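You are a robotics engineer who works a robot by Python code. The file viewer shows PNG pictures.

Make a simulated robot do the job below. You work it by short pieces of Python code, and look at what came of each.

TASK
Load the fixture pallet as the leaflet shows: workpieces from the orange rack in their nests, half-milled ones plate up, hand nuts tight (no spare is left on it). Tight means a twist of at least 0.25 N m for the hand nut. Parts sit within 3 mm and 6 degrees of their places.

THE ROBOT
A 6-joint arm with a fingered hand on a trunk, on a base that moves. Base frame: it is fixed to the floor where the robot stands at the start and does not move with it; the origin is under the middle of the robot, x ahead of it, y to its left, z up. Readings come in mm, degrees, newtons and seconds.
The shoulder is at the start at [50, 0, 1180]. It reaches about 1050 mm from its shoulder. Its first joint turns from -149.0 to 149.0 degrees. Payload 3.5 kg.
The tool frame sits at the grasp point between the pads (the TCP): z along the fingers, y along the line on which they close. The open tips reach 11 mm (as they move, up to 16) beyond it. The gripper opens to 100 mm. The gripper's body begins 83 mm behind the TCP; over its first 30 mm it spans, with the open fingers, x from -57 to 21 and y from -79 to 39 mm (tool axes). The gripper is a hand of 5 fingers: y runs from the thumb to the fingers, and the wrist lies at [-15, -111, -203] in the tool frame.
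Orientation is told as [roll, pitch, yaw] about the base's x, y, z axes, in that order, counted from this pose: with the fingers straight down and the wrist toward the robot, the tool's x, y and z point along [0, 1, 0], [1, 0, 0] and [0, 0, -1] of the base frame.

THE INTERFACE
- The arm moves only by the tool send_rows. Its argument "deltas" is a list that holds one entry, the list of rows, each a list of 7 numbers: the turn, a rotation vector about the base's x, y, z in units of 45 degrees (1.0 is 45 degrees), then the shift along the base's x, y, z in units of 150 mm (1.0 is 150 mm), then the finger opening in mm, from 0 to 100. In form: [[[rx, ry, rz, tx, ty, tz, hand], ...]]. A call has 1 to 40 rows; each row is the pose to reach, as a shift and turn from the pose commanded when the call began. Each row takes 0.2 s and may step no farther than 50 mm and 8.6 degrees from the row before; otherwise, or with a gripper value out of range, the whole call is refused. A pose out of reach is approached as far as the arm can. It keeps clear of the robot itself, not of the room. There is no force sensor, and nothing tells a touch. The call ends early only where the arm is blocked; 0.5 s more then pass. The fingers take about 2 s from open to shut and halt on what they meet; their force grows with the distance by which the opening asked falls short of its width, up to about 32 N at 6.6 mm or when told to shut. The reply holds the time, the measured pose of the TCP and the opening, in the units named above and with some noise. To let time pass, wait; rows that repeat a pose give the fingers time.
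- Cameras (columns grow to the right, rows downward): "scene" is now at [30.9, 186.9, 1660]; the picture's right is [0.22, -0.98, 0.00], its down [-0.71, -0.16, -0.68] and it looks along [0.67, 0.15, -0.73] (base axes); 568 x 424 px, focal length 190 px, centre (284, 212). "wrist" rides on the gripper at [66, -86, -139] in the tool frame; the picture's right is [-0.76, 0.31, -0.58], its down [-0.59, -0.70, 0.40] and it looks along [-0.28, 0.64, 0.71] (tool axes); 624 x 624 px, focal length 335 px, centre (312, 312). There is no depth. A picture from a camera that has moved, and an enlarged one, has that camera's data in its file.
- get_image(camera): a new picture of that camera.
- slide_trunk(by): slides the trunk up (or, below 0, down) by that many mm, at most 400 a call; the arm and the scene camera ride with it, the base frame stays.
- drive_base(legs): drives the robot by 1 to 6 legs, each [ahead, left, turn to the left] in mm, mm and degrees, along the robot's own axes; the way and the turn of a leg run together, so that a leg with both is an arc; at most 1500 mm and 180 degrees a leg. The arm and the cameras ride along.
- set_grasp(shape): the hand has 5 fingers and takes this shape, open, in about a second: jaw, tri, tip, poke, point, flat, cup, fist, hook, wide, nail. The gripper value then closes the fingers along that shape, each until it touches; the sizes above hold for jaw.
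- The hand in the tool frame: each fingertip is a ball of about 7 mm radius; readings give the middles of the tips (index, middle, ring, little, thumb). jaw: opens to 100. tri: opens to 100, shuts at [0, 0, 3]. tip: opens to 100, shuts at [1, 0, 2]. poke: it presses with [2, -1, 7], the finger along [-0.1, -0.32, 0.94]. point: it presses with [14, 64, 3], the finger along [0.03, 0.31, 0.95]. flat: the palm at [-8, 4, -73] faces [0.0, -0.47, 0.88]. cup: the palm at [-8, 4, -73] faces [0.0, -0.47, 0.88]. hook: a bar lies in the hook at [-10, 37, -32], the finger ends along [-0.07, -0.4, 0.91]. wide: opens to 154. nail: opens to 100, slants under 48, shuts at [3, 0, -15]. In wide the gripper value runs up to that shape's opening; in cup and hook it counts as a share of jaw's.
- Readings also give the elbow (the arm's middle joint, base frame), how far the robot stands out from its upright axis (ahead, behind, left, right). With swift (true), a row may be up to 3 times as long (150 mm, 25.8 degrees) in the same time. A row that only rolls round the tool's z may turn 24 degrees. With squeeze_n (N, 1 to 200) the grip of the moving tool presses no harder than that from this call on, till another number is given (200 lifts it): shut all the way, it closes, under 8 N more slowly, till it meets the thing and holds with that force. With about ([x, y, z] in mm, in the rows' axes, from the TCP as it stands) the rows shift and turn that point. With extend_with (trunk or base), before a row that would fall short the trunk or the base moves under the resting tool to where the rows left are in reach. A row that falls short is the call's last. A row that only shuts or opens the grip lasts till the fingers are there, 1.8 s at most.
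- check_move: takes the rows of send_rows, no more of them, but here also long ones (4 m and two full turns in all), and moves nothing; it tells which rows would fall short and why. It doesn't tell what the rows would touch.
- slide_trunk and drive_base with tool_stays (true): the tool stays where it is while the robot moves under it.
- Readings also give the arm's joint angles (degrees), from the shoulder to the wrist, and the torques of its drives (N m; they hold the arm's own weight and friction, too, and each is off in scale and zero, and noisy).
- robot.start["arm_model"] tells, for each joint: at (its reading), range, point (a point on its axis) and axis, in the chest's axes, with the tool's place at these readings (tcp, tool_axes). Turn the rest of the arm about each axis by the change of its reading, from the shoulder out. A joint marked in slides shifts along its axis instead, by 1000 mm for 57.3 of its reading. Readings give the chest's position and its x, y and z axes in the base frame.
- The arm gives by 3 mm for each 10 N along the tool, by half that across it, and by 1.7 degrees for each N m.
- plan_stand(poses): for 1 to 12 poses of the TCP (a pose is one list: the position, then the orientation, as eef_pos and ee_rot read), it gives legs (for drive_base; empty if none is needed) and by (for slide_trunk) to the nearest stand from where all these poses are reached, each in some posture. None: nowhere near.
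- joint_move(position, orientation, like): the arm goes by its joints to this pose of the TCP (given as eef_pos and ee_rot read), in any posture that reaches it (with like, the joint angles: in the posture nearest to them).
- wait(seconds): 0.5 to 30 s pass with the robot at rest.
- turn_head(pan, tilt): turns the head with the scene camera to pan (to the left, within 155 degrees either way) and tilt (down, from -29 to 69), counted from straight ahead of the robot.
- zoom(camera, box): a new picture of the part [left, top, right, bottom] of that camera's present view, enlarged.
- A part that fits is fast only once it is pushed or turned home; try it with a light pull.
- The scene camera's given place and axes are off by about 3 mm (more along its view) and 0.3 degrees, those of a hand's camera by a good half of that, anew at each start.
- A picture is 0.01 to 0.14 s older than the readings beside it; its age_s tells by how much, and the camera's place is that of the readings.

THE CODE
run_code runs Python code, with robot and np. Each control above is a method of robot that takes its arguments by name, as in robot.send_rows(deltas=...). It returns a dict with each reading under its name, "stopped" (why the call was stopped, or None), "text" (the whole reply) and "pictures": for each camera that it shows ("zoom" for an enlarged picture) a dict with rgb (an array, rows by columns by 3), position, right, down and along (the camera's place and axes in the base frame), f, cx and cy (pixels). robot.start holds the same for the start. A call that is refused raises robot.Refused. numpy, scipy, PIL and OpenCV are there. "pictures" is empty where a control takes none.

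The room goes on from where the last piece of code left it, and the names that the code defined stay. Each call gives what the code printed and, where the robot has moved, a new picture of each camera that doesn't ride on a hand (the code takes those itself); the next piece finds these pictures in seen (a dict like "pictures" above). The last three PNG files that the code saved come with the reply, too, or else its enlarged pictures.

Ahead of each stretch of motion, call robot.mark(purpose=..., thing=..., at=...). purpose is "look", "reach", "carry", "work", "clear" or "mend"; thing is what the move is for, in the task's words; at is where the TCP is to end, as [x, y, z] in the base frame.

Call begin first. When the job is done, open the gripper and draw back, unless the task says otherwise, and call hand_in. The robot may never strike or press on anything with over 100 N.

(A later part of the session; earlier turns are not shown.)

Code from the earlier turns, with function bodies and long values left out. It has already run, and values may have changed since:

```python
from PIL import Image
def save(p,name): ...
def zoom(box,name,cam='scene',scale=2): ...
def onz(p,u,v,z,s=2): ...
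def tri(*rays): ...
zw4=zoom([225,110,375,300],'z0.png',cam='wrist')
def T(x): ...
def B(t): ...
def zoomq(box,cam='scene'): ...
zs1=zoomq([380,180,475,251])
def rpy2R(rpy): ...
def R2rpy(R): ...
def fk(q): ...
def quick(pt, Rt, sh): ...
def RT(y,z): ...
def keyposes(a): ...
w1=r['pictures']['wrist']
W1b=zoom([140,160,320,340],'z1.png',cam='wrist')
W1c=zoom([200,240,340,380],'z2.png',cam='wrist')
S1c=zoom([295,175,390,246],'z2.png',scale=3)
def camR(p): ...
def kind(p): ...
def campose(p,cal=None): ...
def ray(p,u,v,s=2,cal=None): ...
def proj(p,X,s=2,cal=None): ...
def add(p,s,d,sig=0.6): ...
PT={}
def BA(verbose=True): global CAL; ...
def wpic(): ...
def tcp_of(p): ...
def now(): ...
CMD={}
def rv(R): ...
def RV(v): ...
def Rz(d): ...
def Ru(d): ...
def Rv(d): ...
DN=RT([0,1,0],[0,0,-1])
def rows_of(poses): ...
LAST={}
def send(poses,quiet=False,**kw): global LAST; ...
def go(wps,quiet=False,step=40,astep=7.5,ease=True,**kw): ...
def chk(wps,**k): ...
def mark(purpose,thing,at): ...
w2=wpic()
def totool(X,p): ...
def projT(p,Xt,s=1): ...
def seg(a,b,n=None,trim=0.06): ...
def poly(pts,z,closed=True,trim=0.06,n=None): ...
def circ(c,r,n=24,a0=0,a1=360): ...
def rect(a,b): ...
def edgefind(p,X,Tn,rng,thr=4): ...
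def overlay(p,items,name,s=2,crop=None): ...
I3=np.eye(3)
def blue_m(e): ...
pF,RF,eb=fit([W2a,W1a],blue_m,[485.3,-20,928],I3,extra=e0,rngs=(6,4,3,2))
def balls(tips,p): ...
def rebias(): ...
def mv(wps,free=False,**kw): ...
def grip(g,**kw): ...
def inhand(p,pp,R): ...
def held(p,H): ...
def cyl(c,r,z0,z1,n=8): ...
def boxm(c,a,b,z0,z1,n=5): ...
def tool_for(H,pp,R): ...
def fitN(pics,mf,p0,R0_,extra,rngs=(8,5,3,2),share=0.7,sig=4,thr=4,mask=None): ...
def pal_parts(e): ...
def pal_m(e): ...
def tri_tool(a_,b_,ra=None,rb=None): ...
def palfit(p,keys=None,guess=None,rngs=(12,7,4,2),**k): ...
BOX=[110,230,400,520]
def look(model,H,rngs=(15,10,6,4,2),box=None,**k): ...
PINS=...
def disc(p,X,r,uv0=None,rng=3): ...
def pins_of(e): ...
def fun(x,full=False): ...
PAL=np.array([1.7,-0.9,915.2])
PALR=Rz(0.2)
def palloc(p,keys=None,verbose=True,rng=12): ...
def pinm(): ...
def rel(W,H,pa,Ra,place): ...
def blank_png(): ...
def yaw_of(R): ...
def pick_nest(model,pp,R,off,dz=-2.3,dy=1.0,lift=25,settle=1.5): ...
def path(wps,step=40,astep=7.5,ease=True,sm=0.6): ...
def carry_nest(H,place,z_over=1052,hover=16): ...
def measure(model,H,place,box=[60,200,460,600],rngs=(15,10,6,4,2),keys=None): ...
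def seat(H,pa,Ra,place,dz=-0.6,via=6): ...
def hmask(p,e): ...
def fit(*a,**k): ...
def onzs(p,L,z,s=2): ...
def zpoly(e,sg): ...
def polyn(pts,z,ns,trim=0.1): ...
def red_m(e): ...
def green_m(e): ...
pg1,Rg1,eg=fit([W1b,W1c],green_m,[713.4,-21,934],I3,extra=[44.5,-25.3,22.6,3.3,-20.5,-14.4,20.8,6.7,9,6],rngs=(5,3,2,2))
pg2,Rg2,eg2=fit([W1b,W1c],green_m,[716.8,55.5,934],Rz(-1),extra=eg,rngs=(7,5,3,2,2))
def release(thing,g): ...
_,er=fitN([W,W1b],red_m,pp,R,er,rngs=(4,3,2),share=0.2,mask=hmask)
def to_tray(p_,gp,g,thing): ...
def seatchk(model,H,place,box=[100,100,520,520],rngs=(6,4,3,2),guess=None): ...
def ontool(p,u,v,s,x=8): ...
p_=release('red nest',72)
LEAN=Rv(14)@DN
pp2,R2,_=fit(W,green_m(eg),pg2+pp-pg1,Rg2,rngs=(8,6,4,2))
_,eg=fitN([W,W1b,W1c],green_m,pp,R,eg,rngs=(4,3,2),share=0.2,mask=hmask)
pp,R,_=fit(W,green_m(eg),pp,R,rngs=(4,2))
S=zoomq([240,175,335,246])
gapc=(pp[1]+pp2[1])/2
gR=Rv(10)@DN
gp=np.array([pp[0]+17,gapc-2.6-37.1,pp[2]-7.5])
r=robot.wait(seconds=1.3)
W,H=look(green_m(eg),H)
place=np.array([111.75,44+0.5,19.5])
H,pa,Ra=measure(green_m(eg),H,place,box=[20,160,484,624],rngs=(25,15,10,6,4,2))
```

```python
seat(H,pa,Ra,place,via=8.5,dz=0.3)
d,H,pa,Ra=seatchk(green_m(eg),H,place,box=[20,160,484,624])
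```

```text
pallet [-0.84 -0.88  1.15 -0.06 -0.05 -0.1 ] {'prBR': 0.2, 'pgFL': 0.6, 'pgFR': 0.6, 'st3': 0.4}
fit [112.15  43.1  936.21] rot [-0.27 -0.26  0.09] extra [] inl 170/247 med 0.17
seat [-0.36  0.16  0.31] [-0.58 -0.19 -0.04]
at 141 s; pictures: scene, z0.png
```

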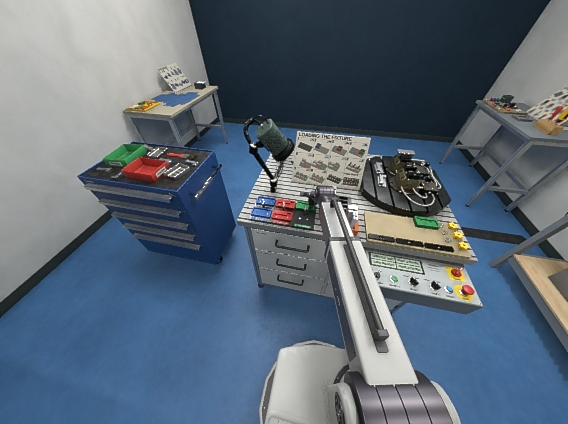

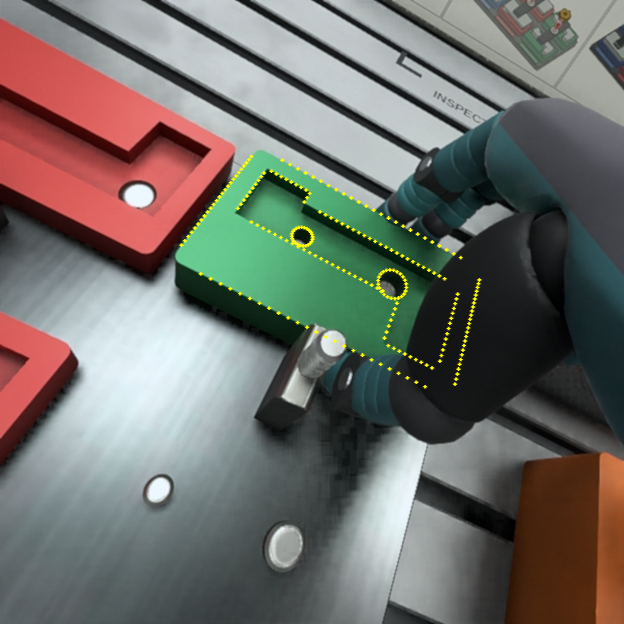

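```python
p_=release('green nest',72)
gp=np.array([717.4+23,55,968]); mark('reach','green nest',[740,55,926])
mv([(p_+[3,0,30],None,None,18),(p_+[5,0,85],None,None,35),([p_[0]+35,p_[1],1048],DN,64),([260,50,1054],DN,64),([460,gp[1],1050],DN,64),([gp[0]-25,gp[1]-5,1020],DN,64),(gp,Rz(1.5)@DN,64,30)],step=48)
W=zoomq(BOX,'wrist'); pp,R,_=fit(W,green_m(eg),pg2+[0,0,1],Rg2,rngs=(20,15,10,6,4,2)); assert np.linalg.norm(pp-pg2)<5
print(LAST['fingertips'])
gp,gR,H=pick_nest(green_m(eg),pp,R,22.5,dy=-0.8,dz=-8.5,settle=1.3)
mark('carry','green nest',[134,-44,927])
mv([(gp+[0,-3,32],None,None,12)]); W,H=look(green_m(eg),H); print(LAST['fingertips'],LAST['joint torques'])
overlay(W,[(green_m(eg),*held(W,H))],'z0.png',s=1)
```

```text
grip gap 72.7 tips [[9.7, 42.5, 3.3], [-7.9, 44.0, 3.5], [-24.6, -17.2, -41.5], [-33.1, -15.9, -50.4], [-0.1, -43.9, 2.8]] at [129.93  42.56 931.17] t 142.7
at [741.13  55.19 968.76] miss [0.73 0.19 0.76] rot miss [ 0.19  0.29 -0.15] gap 64.3 q [33.5, 89.3, 0.0, 15.4, 24.0, -59.7, -41.6] t 147.8
fit [718.05  57.97 936.27] rot [ 0.12 -0.14  1.31] extra [] inl 213/247 med 0.18
[[9.4, 39.4, 3.8], [-7.9, 39.0, 4.3], [-24.6, -17.2, -41.5], [-33.5, -16.3, -48.4], [0.1, -40.1, 2.9]]
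at [740.6   58.84 928.51] miss [0.04 0.94 0.74] rot miss [-0.19 -0.18  0.38] gap 64.3 q [33.3, 86.3, 0.0, 15.7, 24.6, -57.3, -43.8] t 149.0
grip gap 52.2 tips [[8.8, 32.0, 4.5], [-8.6, 31.2, 4.1], [-23.1, -18.5, -42.7], [-31.4, -17.1, -52.2], [0.3, -32.8, 3.0]] at [739.11  57.37 928.12] t 150.3
43.7 [[7.8, 30.1, 4.1], [-8.6, 31.2, 4.1], [-22.9, -19.9, -53.9], [-32.4, -16.7, -62.2], [0.3, -32.8, 3.0]]
fit [717.31  58.34 936.44] rot [ 0.68 -0.22 -1.07] extra [] inl 175/247 med 0.19
H [22.3   1.27 -7.71] [ 1.12 -0.02 -1.08]
at [741.09  54.91 958.7 ] miss [ 0.53  0.01 -1.07] rot miss [-0.23 -0.15  0.3 ] gap 43.6 q [33.4, 88.7, 0.0, 15.5, 24.0, -59.5, -42.6] t 153.0
fit [718.19  55.22 964.74] rot [ 0.71 -2.97 -0.  ] extra [] inl 174/247 med 0.20
H [22.85  1.14 -6.09] [ 1.74 -3.01 -1.06]
[[7.8, 30.1, 4.1], [-10.6, 30.6, 4.1], [-22.9, -19.9, -53.9], [-32.4, -16.7, -62.2], [0.3, -32.8, 3.0]] [-0.1, 23.1, 1.51, -0.54, 0.79, 0.51, 0.12]
at 153 s; pictures: scene, z0.png
```

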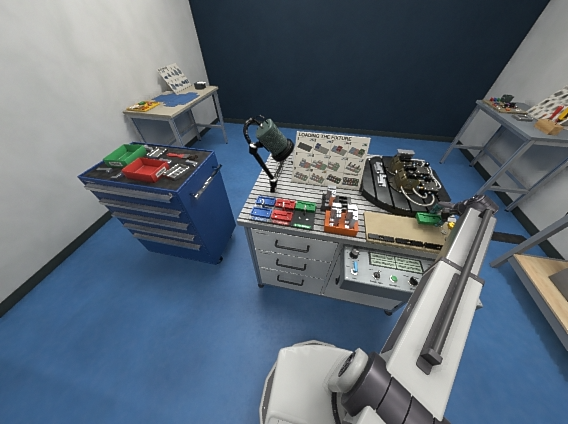

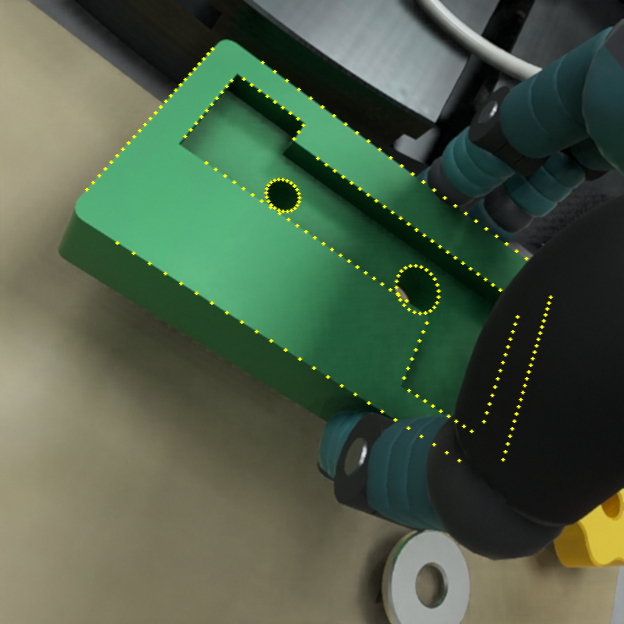

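```python
place=np.array([111.75,-44+0.5,19.5])
carry_nest(H,place+[1,-1,0],z_over=1062,hover=26); print(LAST['fingertips'])
H,pa,Ra=measure(green_m(eg),H,place,box=[20,80,540,600],rngs=(25,15,10,6,4,2))
```

```text
at [136.74 -46.05 952.78] miss [-0.39 -0.2  -0.67] rot miss [-0.23 -0.21  0.24] gap 42.8 q [-18.8, 87.8, 0.0, 4.6, -9.3, -53.5, 21.3] t 158.6
[[7.8, 30.1, 4.1], [-10.6, 30.6, 4.1], [-22.6, -19.1, -55.0], [-32.4, -16.7, -62.2], [-0.3, -33.0, 3.1]]
fit [114.36 -45.26 959.61] rot [-0.13 -1.18  0.45] extra [] inl 176/247 med 0.23
H [22.66  1.16 -5.76] [ 1.57 -4.19 -0.64]
pallet [ 0.17 -0.8   0.56  0.12  0.09  0.06] {'prBL': 0.6, 'prBR': 0.8, 'prFR': 0.1, 'st2': 0.6, 'st3': 0.3}
off place [ 0.48 -0.48 24.62] rot [-0.49 -1.48  0.63]
at 159 s; pictures: scene, z0.png
```

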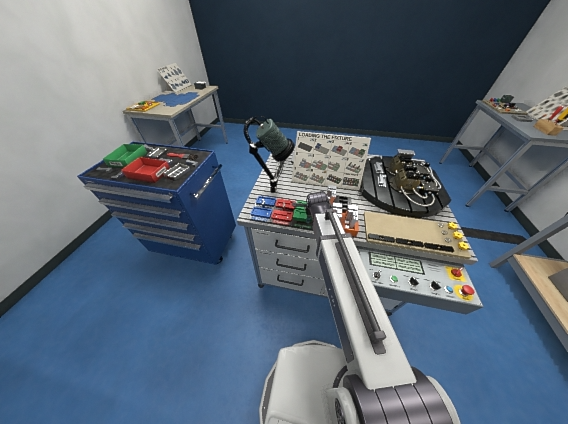

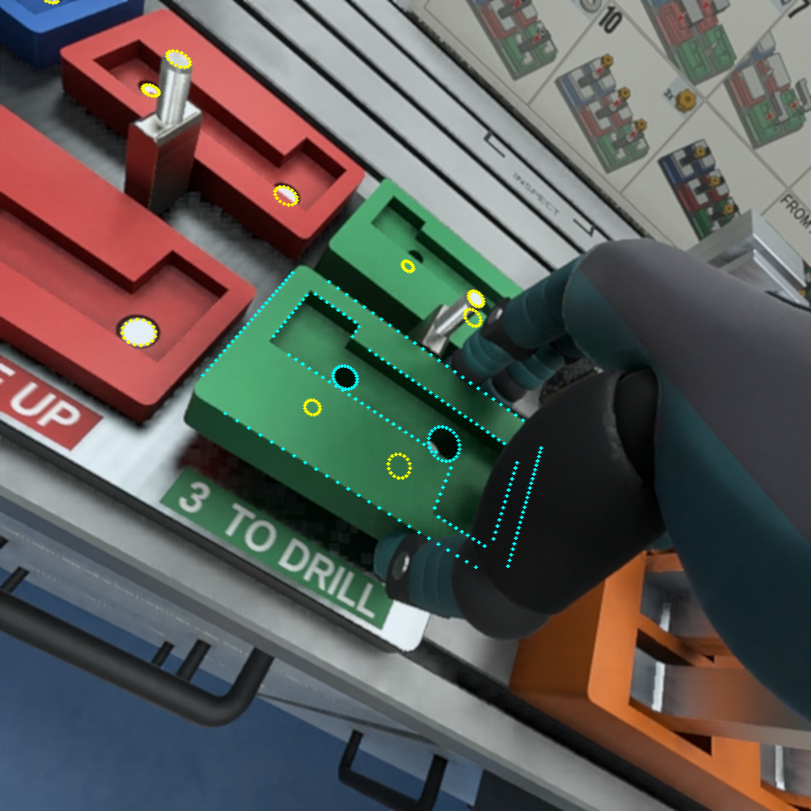

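```python
def sh(m,c): m=m.copy(); m[:,:3]+=np.array(c,float); return m
def rimonly(m): return m[np.abs(m[:,2])<0.01]
NEST={'bB':(rimonly(blue_m(eb)),(-111.8,44,14)),'bF':(rimonly(blue_m(eb)),(-111.8,-44,14)),'rB':(rimonly(red_m(er)),(0,44.2,14)),'rF':(rimonly(red_m(er)),(0,-43.8,14)),'gB':(rimonly(green_m(eg)),(111.75,44.5,19.5)),'gF':(rimonly(green_m(eg)),(111.75,-43.5,19.5))}
def pal_edges(keys,studs=(1,2,3)):
    return np.vstack([sh(*NEST[k]) for k in keys]+[np.tile(circ(PINS['st%d'%i][:3],3,16),(2,1)) for i in studs])
def palloc2(p,keys,studs=(1,2,3),guess=None,rngs=(8,5,3,2),mask=None):
    g=guess or (PAL,PALR)
    pp,R,_=fit(p,pal_edges(keys,studs),g[0],g[1],rngs=rngs,prior=(3,3,3,.15,.15,.2),mask=mask or hmask); return pp,R
W=zoomq([20,80,540,600],'wrist')
pa2,Ra2=palloc2(W,['rB','rF','gB','bB'],guess=(pa,Ra)); rel(W,H,pa2,Ra2,place)
pa=(pa+2*pa2)/3; Ra=Ra2
seat(H,pa,Ra,place,via=8.5,dz=0.3)
W=zoomq([20,80,540,600],'wrist'); pa,Ra=palloc2(W,['rB','rF','gB','bB']); pp,R,_=fit(W,green_m(eg),*held(W,H),rngs=(6,4,3,2)); H=inhand(W,pp,R); d=rel(W,H,pa,Ra,place)
overlay(W,[(pal_edges(['rB','rF','gB','bB']),pa,Ra),(green_m(eg),pp,R)],'z0.png',s=1.3)
```

```text
fit [  1.67  -2.01 915.94] rot [0.05 0.09 0.03] extra [] inl 534/893 med 0.22
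off place [ 0.58 -0.18 24.66] rot [-0.54 -1.57  0.61]
fit [  2.    -0.6  916.05] rot [0.1  0.11 0.04] extra [] inl 427/893 med 0.18
fit [114.12 -44.   936.86] rot [-0.12 -0.16 -0.19] extra [] inl 178/247 med 0.11
off place [ 0.14 -0.34  1.6 ] rot [ 0.14 -0.02 -0.09]
at 160 s; pictures: scene, z0.png
```

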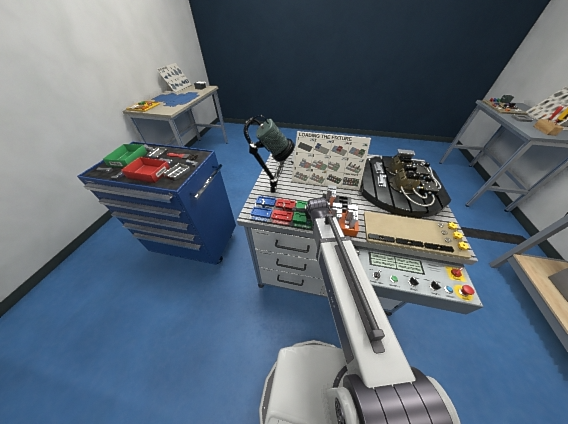

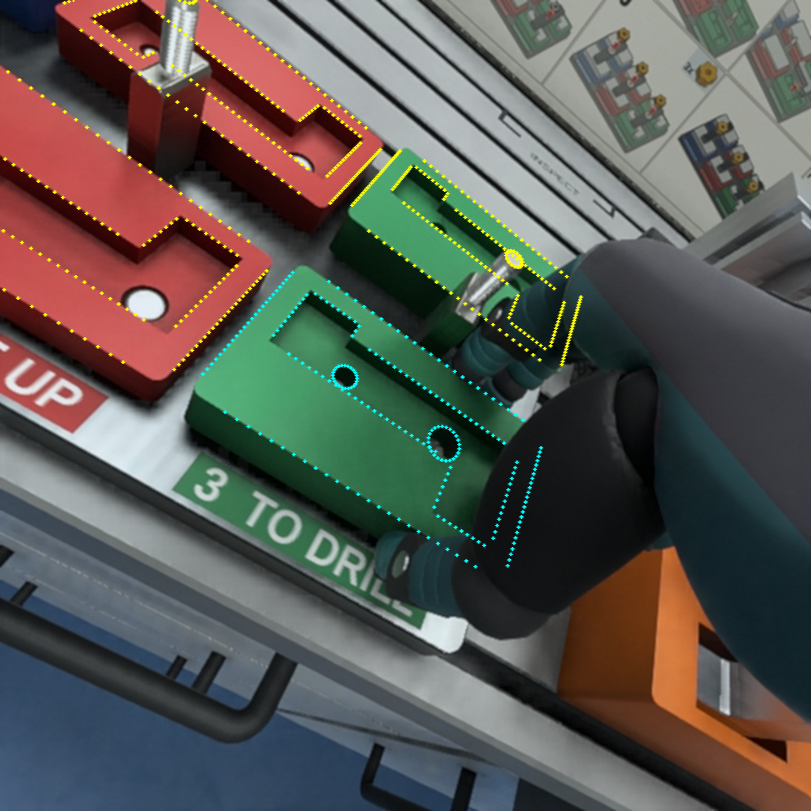

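```python
p_=release('green nest',72)
mv([(p_+[1,-1,30],None,None,18),(p_+[3,-4,85],None,None,35),([150,-60,1050],DN,72)])
w7=wpic(); Image.fromarray(w7['rgb']).resize((1248,1248),Image.LANCZOS).save('z0.png')
S7=zoom([295,165,390,236],'z1.png',scale=2)
```

```text
grip gap 76.4 tips [[8.1, 42.7, 3.3], [-7.8, 49.8, 3.3], [-23.0, -16.5, -42.2], [-32.6, -16.4, -49.3], [0.8, -44.5, 2.9]] at [136.88 -46.45 927.78] t 162.2
at [ 150.23  -60.44 1051.5 ] miss [ 0.23 -0.44  1.5 ] rot miss [0.01 0.18 0.04] gap 73.5 q [-19.4, 97.8, 0.0, 3.6, -12.7, -62.8, 21.6] t 164.0
at 164 s; pictures: scene, z0.png, z1.png
```

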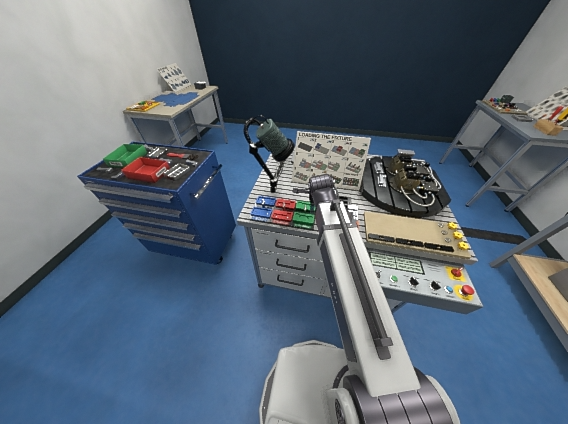

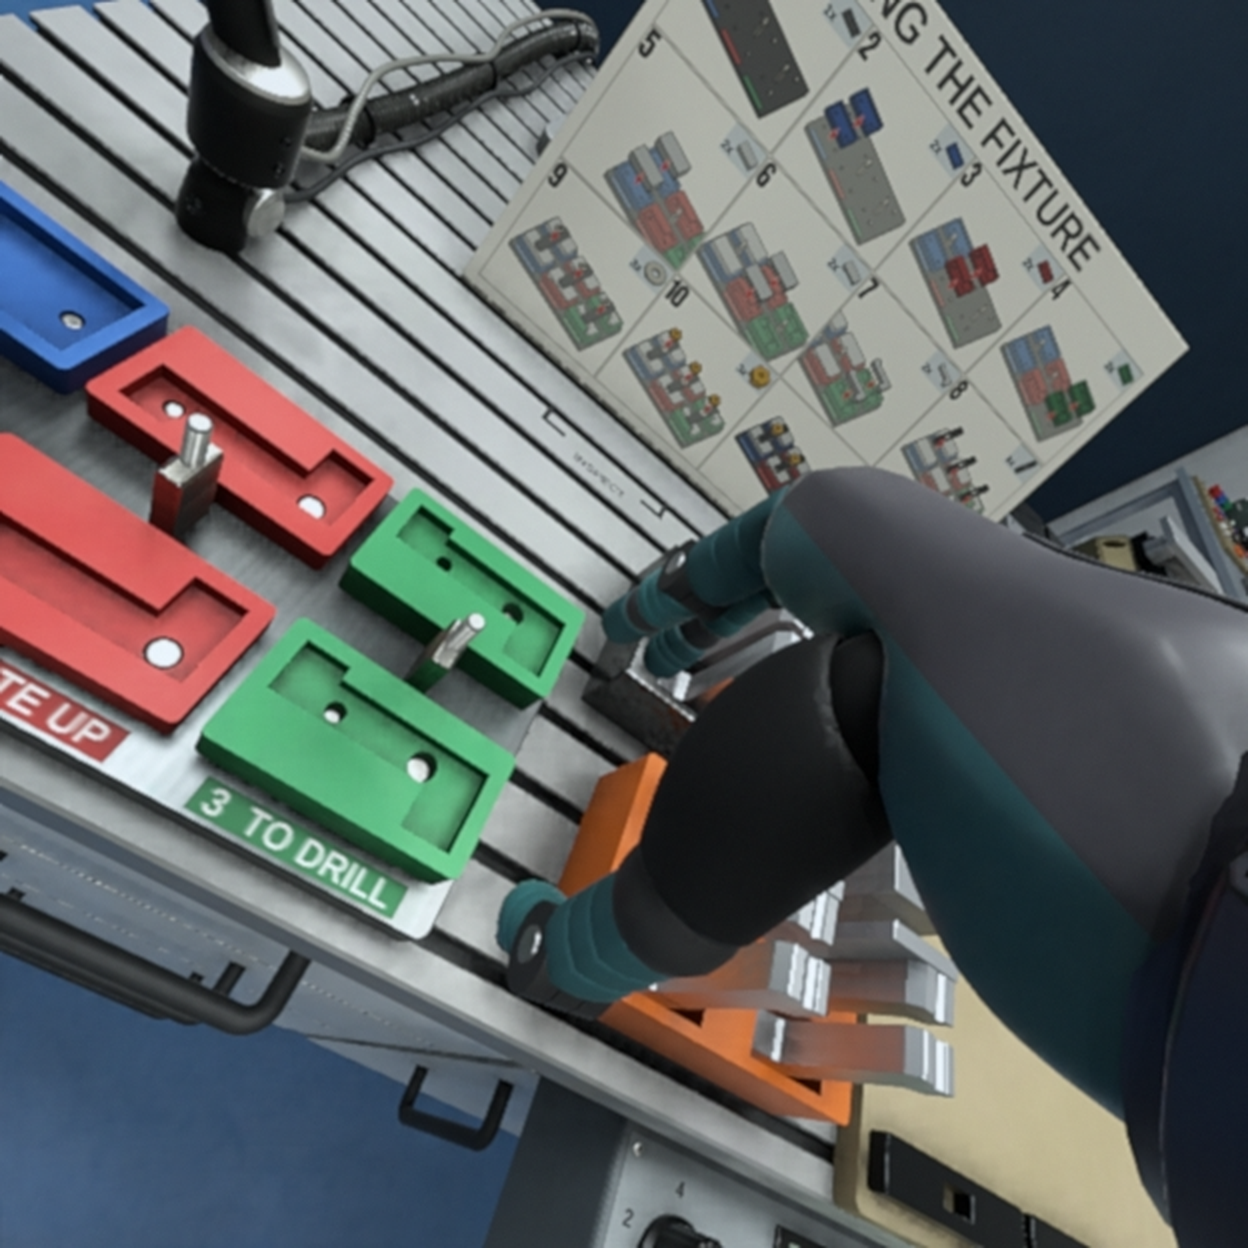

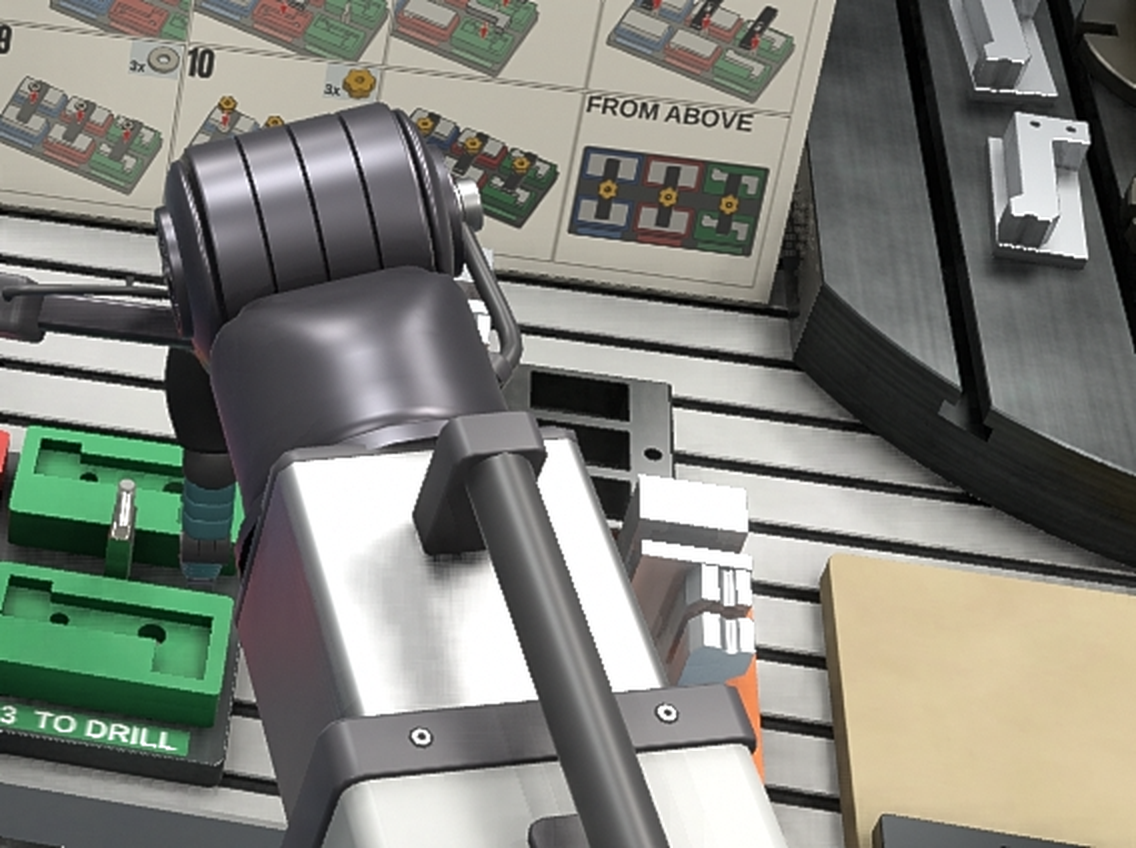

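```python
def boxtop(e): return np.vstack([poly(rect(e[0],e[1]),0,n=14,trim=0.08)]+[seg((sx*e[0]/2,sy*e[1]/2,-3),(sx*e[0]/2,sy*e[1]/2,-25),8) for sx,sy in ((-1,1),(1,-1),(1,1))])
def toponly(e): return poly(rect(e[0],e[1]),0,n=14,trim=0.08)
nomask=lambda p,e:np.ones(len(e),bool)
for k in ['blL_BL','blL_BR','blL_FR','blL_FL','blR_BL','blR_BR','blR_FR','blR_FL','plL_BL','plL_BR','plR_BL','plR_BR']: print(k,T(PT[k]).round(1),end='; ')
print()
bR,eR=fitN([S1c,zw4,w2,S7],toponly,[338.3,3,1010],I3,[41,24],rngs=(4,3,2),share=1.5)
bL,eL=fitN([S1c,zw4,zs1],toponly,[264.5,3,1010],I3,[41,24],rngs=(4,3,2),share=1.5)
pR,eP=fitN([S1c,zw4,S7],toponly,[338.5,-26.5,1011],I3,[42,6],rngs=(3,2,2),share=1.5)
R7=zoom([345,440,505,600],'z0.png',cam='wrist',scale=1.5 and 2)
S8=zoom([365,175,400,201],'z1.png',scale=1)
Image.fromarray(w1['rgb'][:200,:140]).resize((700,1000),Image.LANCZOS).save('z2.png')
```

```text
blL_BL [ 243.8   15.1 1010.5]; blL_BR [ 284.2   13.2 1012.4]; blL_FR [ 285.6   -9.2 1010.2]; blL_FL [ 244.8   -8.1 1008.7]; blR_BL [ 318.4   16.3 1009.3]; blR_BR [ 359.5   14.7 1010.2]; blR_FR [ 359.1   -8.8 1010. ]; blR_FL [ 317.5   -9.8 1010.2]; plL_BL [ 244.1  -23.3 1011.5]; plL_BR [ 285.6  -23.4 1011.7]; plR_BL [ 317.8  -23.2 1011.4]; plR_BR [ 359.7  -23.7 1010.9]; 
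[[ 338.85    3.09 1010.05]
 [ 338.56    3.49 1010.61]
 [ 338.59    3.19 1009.93]
 [ 338.9     3.21 1010.15]] [[ 0.68 -0.16  0.4 ]
 [ 0.68 -0.17  0.4 ]
 [ 0.67 -0.17  0.41]
 [ 0.68 -0.16  0.4 ]] extra [41.68 24.73] med 0.09871172858951135
[[ 264.87    3.3  1009.86]
 [ 265.08    4.4  1010.17]
 [ 264.83    2.28 1009.74]] [[ 0.1  -0.34  0.36]
 [ 0.12 -0.31  0.35]
 [ 0.1  -0.39  0.35]] extra [41.77 25.25] med 0.09914612627414891
[[ 339.2   -25.96 1010.34]
 [ 338.99  -25.47 1010.89]
 [ 339.22  -25.9  1010.48]] [[-4.53 -0.4   0.33]
 [-4.52 -0.4   0.33]
 [-4.53 -0.4   0.33]] extra [41.61  8.96] med 0.13246905241667378
at 164 s; pictures: z0.png, z1.png, z2.png
```

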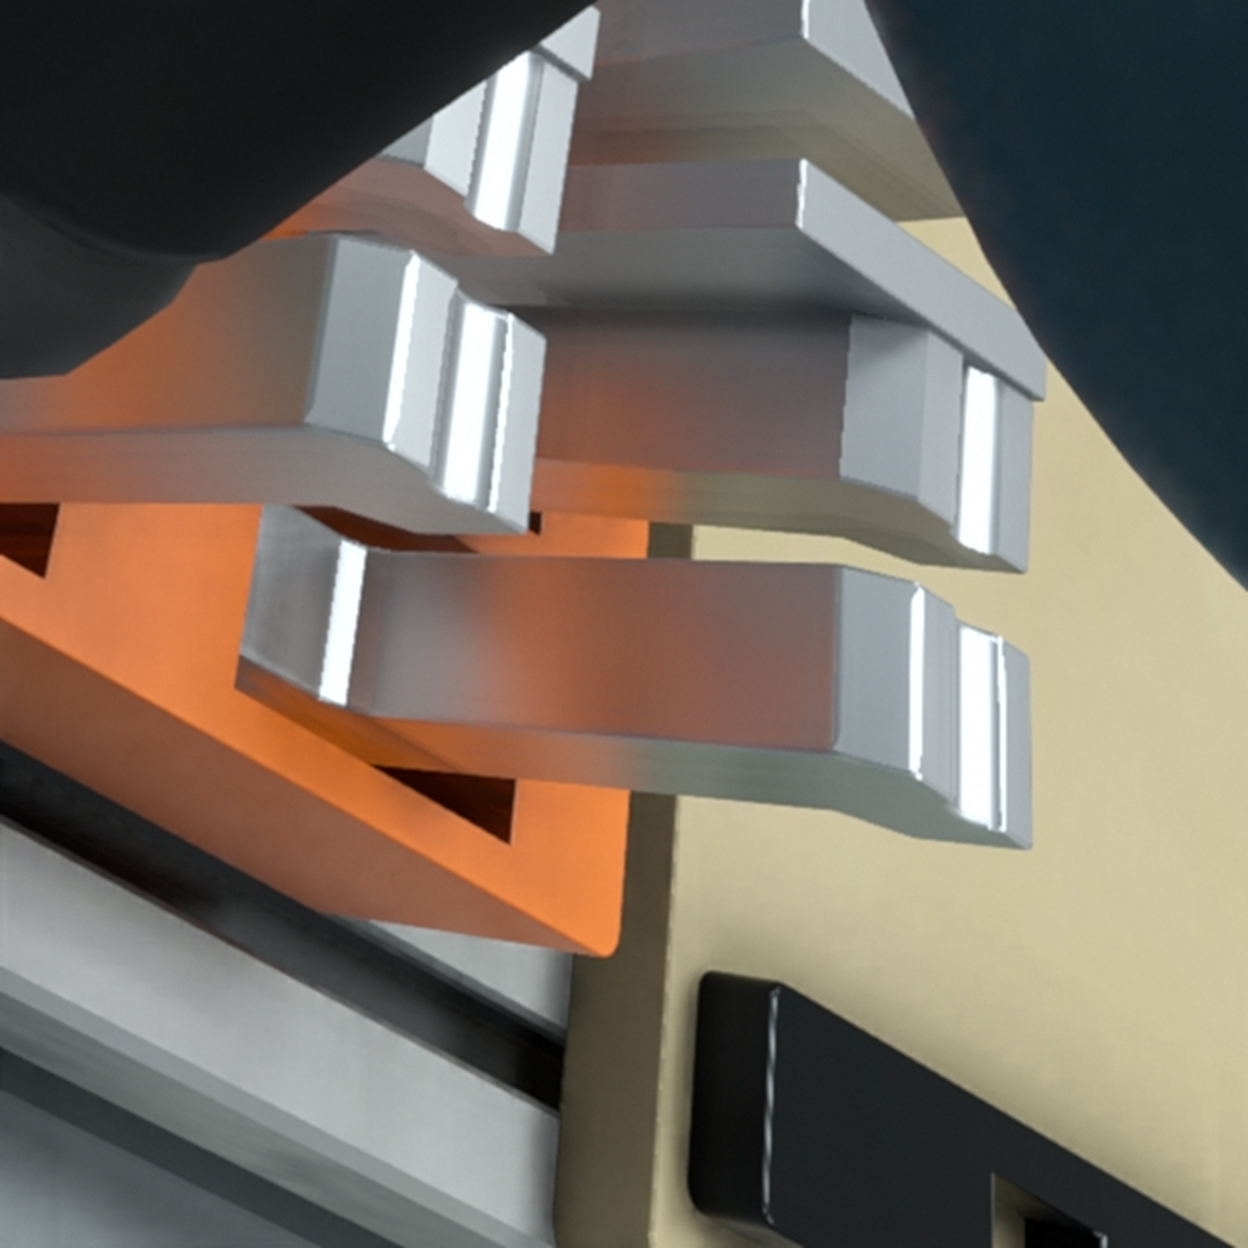

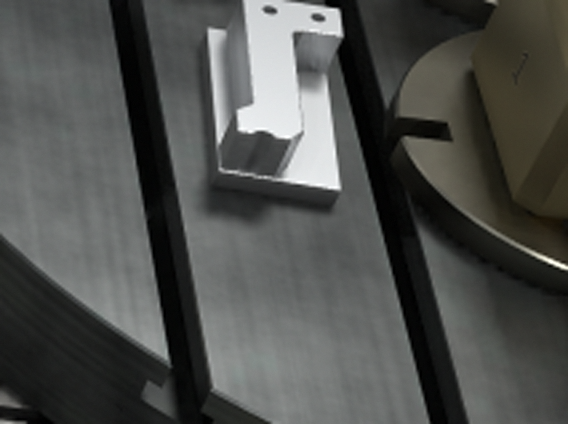

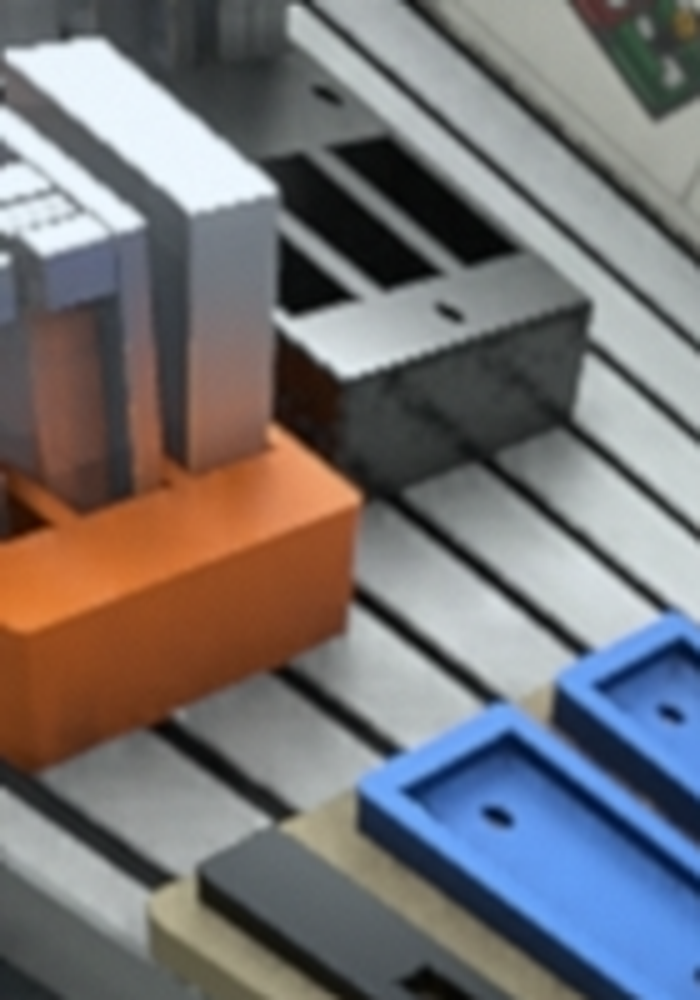

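```python
BL=np.array([90,41.7,24.8])
RRA=np.stack([[0,0,1.],[-1,0,0],[0,-1,0]],1)   # piece axes (X,Y,Z) when it stands in the rack
def rackpose(top,R=I3,RR=RRA,dims=BL):
    Rp=R@RR; return np.array(top)+Rp@np.array([-dims[0]/2,0,dims[2]/2]),Rp
bp,bRr=rackpose([338.7,3.2,1010.2],Rz(0.4))
mark('reach','blank',bp+bRr@[32,0,-7.5])
r=robot.set_grasp(shape='tip'); print(r['fingertips'],r['finger_gap']); CMD['g']=100.
gR=bRr@Rv(50)@DN; gp=bp+bRr@np.array([32,0,-7.5])-gR[:,2]*2.5
hov=gp-gR[:,2]*42
print(gp,hov,chk([([260,-50,1065],None,70),(hov-gR[:,2]*25,gR,54),(hov,gR,54)]))
```

```text
[[1.0, 54.5, 0.2], [-8.7, -10.0, -30.1], [-23.0, -16.2, -40.9], [-32.6, -16.4, -49.3], [0.1, -58.2, 3.1]] 100.1
[338.75  -3.31 999.12] [ 338.93  -30.3  1031.29] every row is in reach
fingertips at the last pose, as now bent (base frame): [[819.0, -370.0, 1032.0], [833.0, -434.0, 1061.0], [839.0, -439.0, 1078.0], [841.0, -438.0, 1091.0], [864.0, -473.0, 1029.0]]
at 165 s; pictures: scene
```

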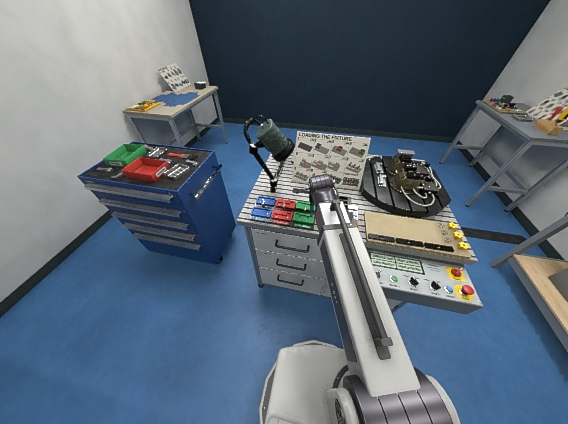

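```python
mv([(hov-gR[:,2]*25+[0,0,5],gR,54),(hov,gR,54,25)])
print(LAST['fingertips'])
W8=zoom([150,230,450,530],'z0.png',cam='wrist')
S8=zoom([310,165,405,236],'z1.png')
```

```text
at [ 338.29  -30.21 1031.34] miss [-0.64  0.09  0.05] rot miss [-0.06  0.02 -0.25] gap 56.1 q [11.3, 91.7, 0.0, 3.6, 48.3, -69.0, -124.4] t 169.1
[[0.2, 33.3, 5.4], [-9.7, -11.6, -32.4], [-22.3, -17.1, -41.4], [-32.6, -16.4, -49.3], [-0.9, -35.1, 2.5]]
at 169 s; pictures: scene, z0.png, z1.png
```

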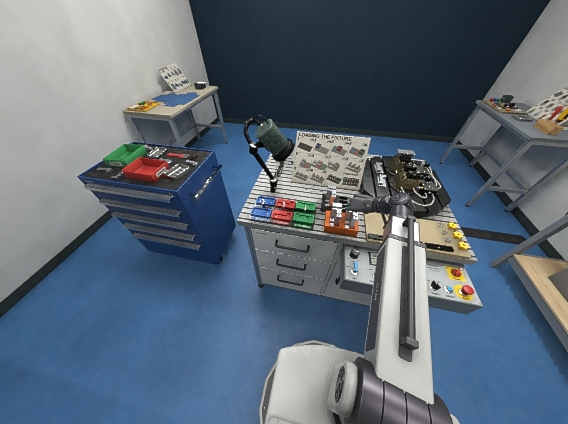

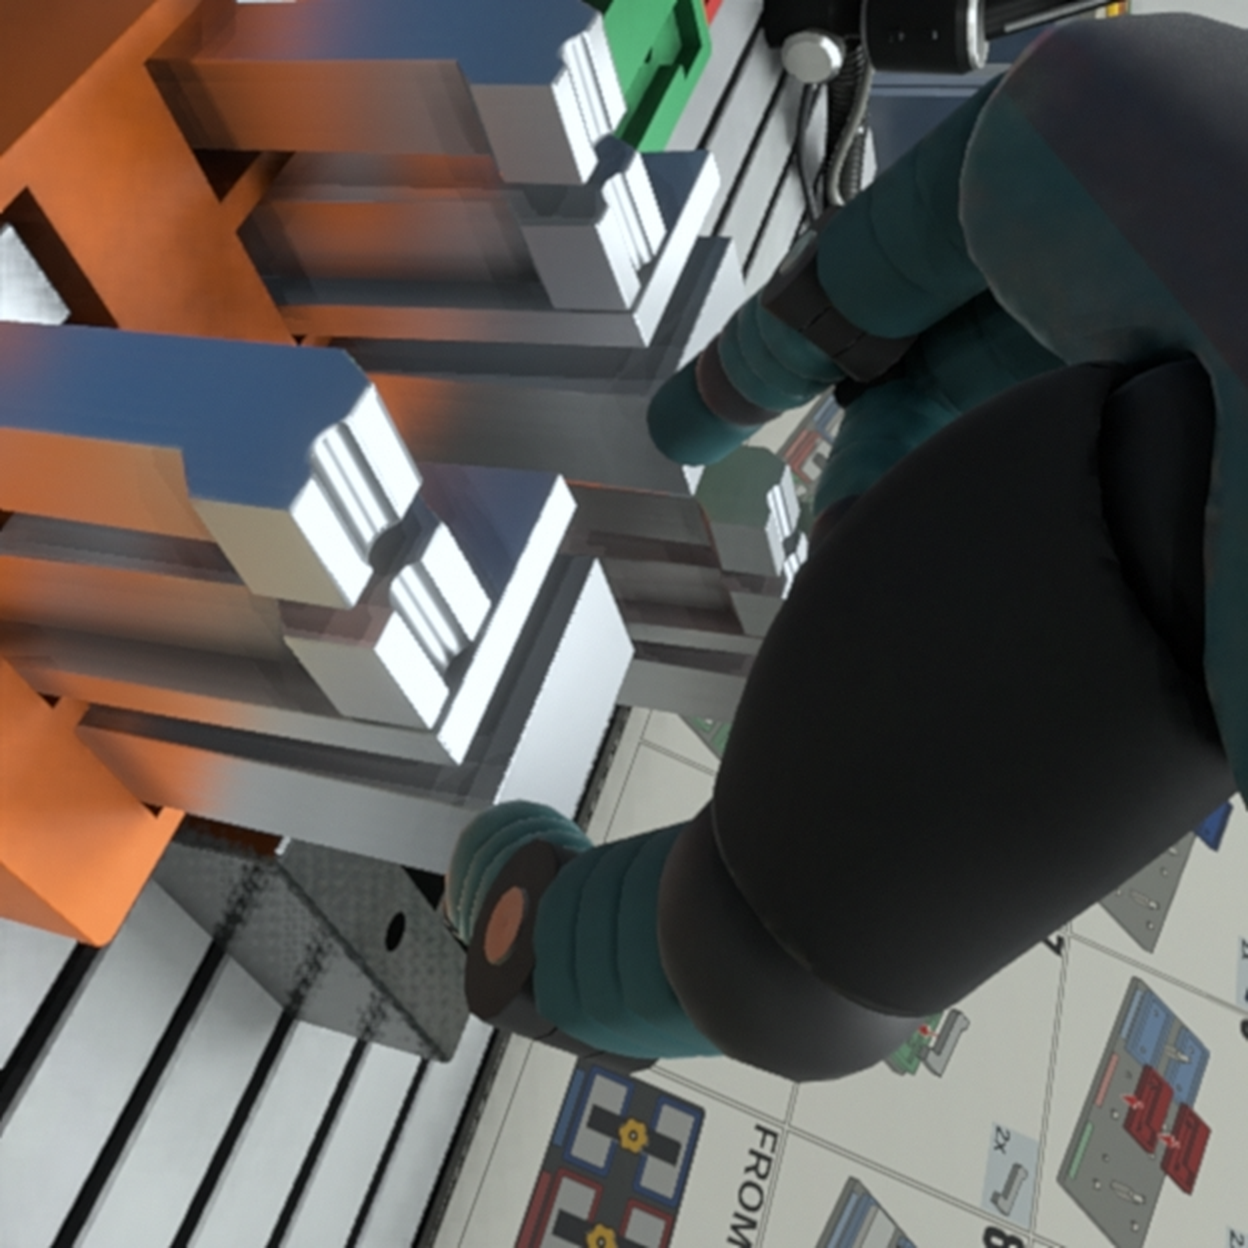

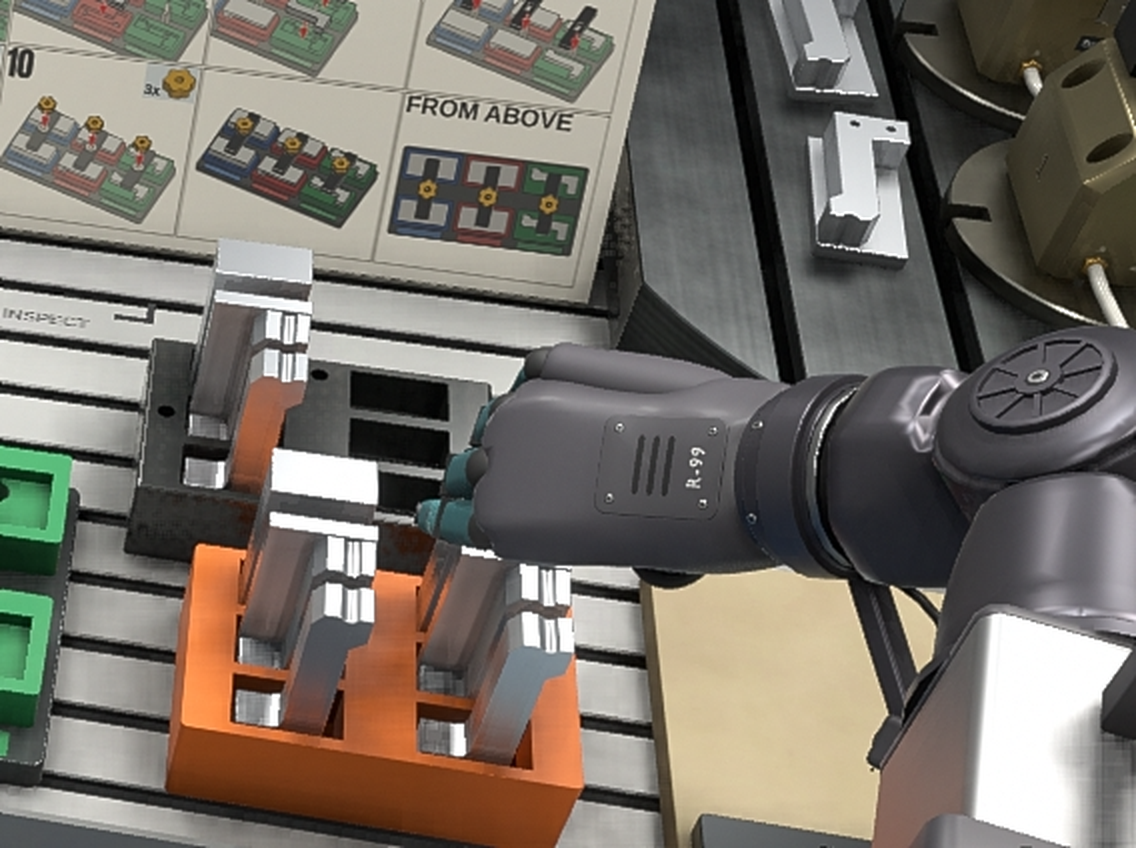

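```python
for uv in [(850,400),(830,445),(815,500),(812,545)]: print(ontool(W8,*uv,2,-10))
print('idx',ontool(W8,745,380,2,1),ontool(W8,835,305,2,2))
def boxedges(dims,n=14):
    a,b,c=dims; V_=lambda i,j,k:(i*a/2,j*b/2,-c*(k<0)); E=[]
    for j in (-1,1):
        for k in (-1,1): E.append((V_(-1,j,k),V_(1,j,k),[(0,j,0),(0,0,k)],2*n))
    for i in (-1,1):
        for k in (-1,1): E.append((V_(i,-1,k),V_(i,1,k),[(i,0,0),(0,0,k)],n))
    for i in (-1,1):
        for j in (-1,1): E.append((V_(i,j,-1),V_(i,j,1),[(i,0,0),(0,j,0)],n//2+2))
    return E
def visedges(E,p,pp,R,xmin=None):
    o=R.T@(T(campose(p)[0])-pp); out=[]
    for a,b,ns,n in E:
        m=(np.array(a)+b)/2; d=(o-m)/np.linalg.norm(o-m)
        if max(d@np.array(x) for x in ns)>0.02: out.append(seg(a,b,n=n))
    m=np.vstack(out)
    return m if xmin is None else m[m[:,0]>xmin]
EB=boxedges(BL)
m=visedges(EB,W8,bp,bRr,xmin=-15); m=m[~((m[:,1]>15)&(m[:,0]<38))]
pp,R,_=fit(W8,m,bp,bRr,rngs=(10,6,4,2),prior=(2,2,2,.5,.5,.5))
print(pp-bp)
overlay(W8,[(m,pp,R)],'z0.png',s=1.4)
```

```text
[-10.    36.15 -16.26]
[-10.    28.73 -14.81]
[-10.    19.15 -15.32]
[-10.    11.05 -17.75]
idx [ 1.   36.09 -6.55] [  2.    38.83 -25.35]
fit [337.62  -9.01 966.86] rot [ 0.13 -0.16 -0.61] extra [] inl 63/85 med 0.17
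[-1.16  0.19  1.66]
at 169 s; pictures: z0.png
```

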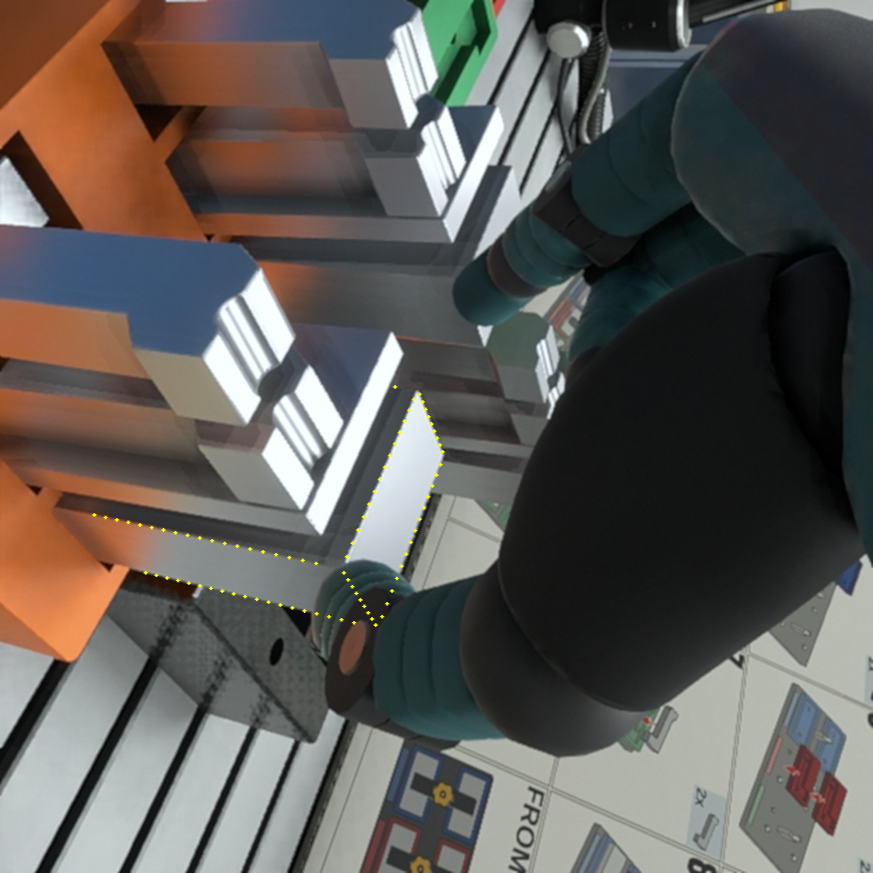

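```python
rebias(); bp=pp; bRr=Rz(0.1)@RRA
gR=bRr@Rv(50)@DN; gp=bp+bRr@np.array([30,0.6,-8])-gR[:,2]*3.5
mv([(gp-gR[:,2]*16,gR,None,16),(gp,gR,None,10)])
grip(0); r=robot.wait(seconds=1.3); print(r['finger_gap'],r['fingertips'])
H=(gR.T@(bp-gp),gR.T@bRr)
def pinch_in_piece(H,tips):
    return [H[1].T@(np.array(tips[i])-H[0]) for i in (0,4)]
def lookbox(H,E,xmin=None,rngs=(10,6,4,2),prior=(3,3,3,3,3,3),box=[130,230,430,530],sel=None,name='z0.png',s=1.3):
    W=zoomq(box,'wrist'); g=held(W,H); m=visedges(E,W,*g,xmin=xmin)
    if sel: m=m[sel(m)]
    pp,R,_=fit(W,m,*g,rngs=rngs,prior=prior); H=inhand(W,pp,R)
    print('H',H[0],'lean',np.degrees(rv(H[1].T@DN)),'pinch',*pinch_in_piece(H,LAST['fingertips']))
    if name: overlay(W,[(m,pp,R)],name,s=s)
    return W,H
LAST=r
W,H=lookbox(H,EB,xmin=-15,sel=lambda m:~((m[:,1]>15)&(m[:,0]<38)),name='z1.png',s=1)
mark('carry','blank',[-82,44,938])
mv([(gp+[0,0,34],None,None,11)])
W,H=lookbox(H,EB,xmin=-43,sel=lambda m:~((m[:,1]>15)&(m[:,0]<10)))
```

```text
at [336.96  -2.66 999.7 ] miss [-0.05  0.6   0.15] rot miss [-0.01  0.12  0.18] gap 56.1 q [10.6, 88.4, 0.0, 5.1, 49.2, -66.3, -126.6] t 170.6
grip gap 30.8 tips [[0.0, 22.3, 3.7], [-8.9, -15.2, -37.4], [-23.4, -18.1, -45.9], [-31.7, -16.8, -55.2], [0.1, -26.9, 1.9]] at [337.59  -2.74 999.34] t 172.3
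29.8 [[0.0, 22.3, 3.7], [-7.7, -16.2, -48.9], [-22.9, -19.2, -55.0], [-32.0, -16.3, -62.1], [0.1, -26.9, 1.9]]
fit [337.77  -8.51 966.85] rot [ 0.2  -0.01 -0.36] extra [] inl 48/85 med 0.09
H [25.34 -0.25 21.22] lean [ 0.34 50.2   0.14] pinch [29.69 22.59 -8.11] [ 30.99 -26.62  -7.19]
at [ 338.63   -1.81 1032.81] miss [ 1.62  1.45 -0.74] rot miss [-0.19  0.08  0.11] gap 29.8 q [10.7, 91.9, 0.0, 5.1, 48.1, -68.7, -123.8] t 174.8
fit [ 338.71   -7.91 1000.19] rot [-0.57  0.56  0.04] extra [] inl 68/113 med 0.17
H [25.57 -0.1  21.15] lean [ 0.05 49.62  0.64] pinch [29.64 22.73 -8.06] [ 31.42 -26.46  -7.08]
at 175 s; pictures: scene, z1.png, z0.png
```

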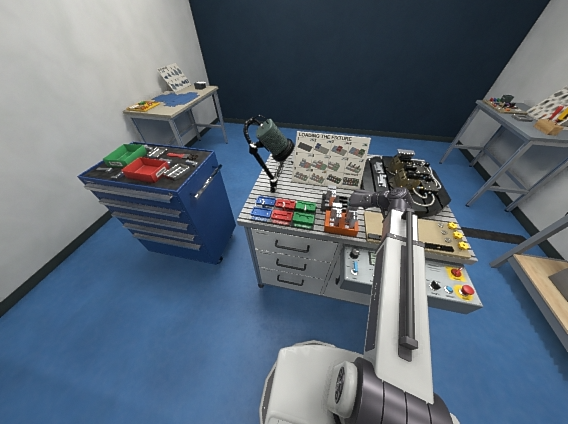

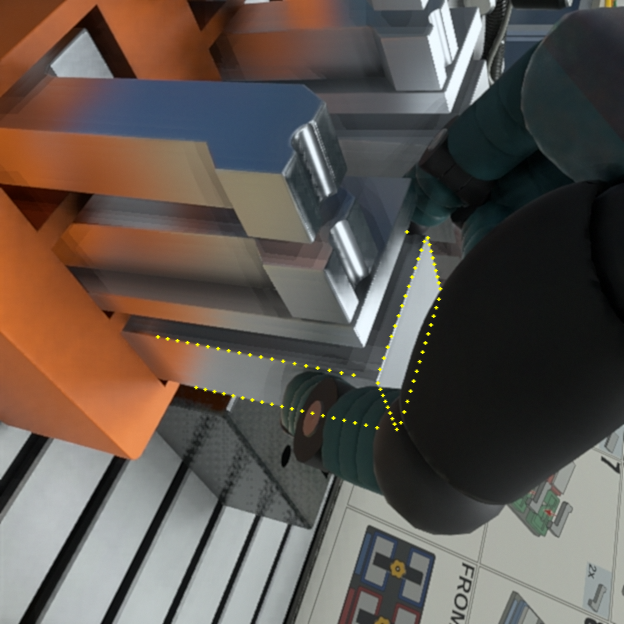

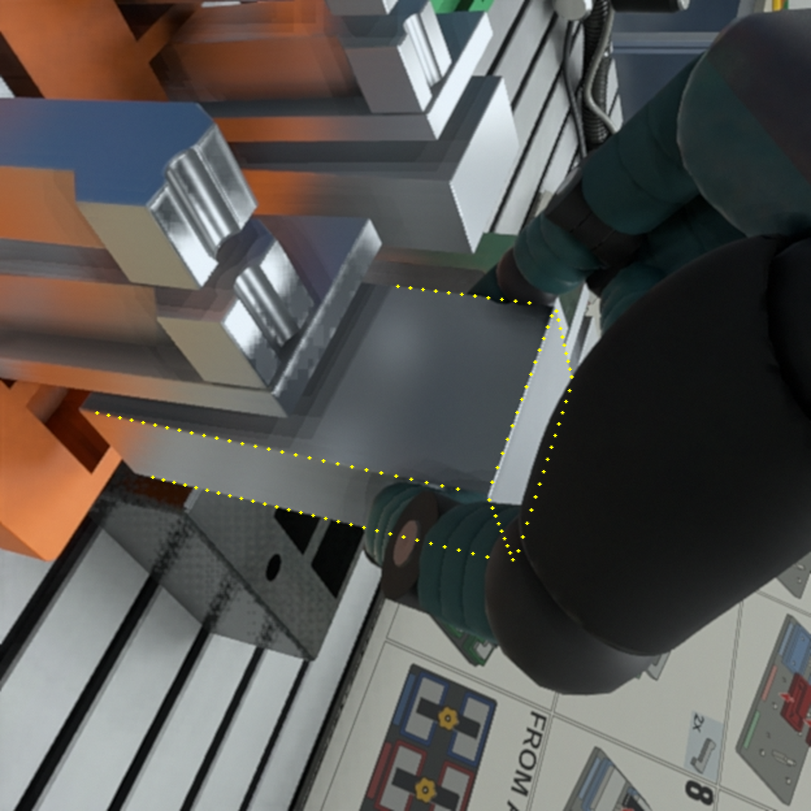

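```python
NR=Rv(27)@DN
mv([([338,-2,1098],None,None,24),([300,0,1112],None,None,30),([110,30,1090],NR,None,30)],astep=6)
print(LAST['fingertips'])
W=zoomq([60,160,460,560],'wrist'); overlay(W,[(visedges(EB,W,*held(W,H)),*held(W,H))],'z0.png',s=1.3)
```

```text
at [ 110.24   30.81 1088.58] miss [ 0.24  0.81 -1.42] rot miss [0.32 0.08 0.09] gap 30.2 q [-12.1, 97.7, 0.0, 7.8, 16.4, -55.4, 16.9] t 180.4
[[0.0, 22.3, 3.7], [-7.7, -16.2, -48.9], [-22.9, -19.2, -55.0], [-32.0, -16.3, -62.1], [-0.7, -27.4, 1.8]]
at 180 s; pictures: scene, z0.png
```

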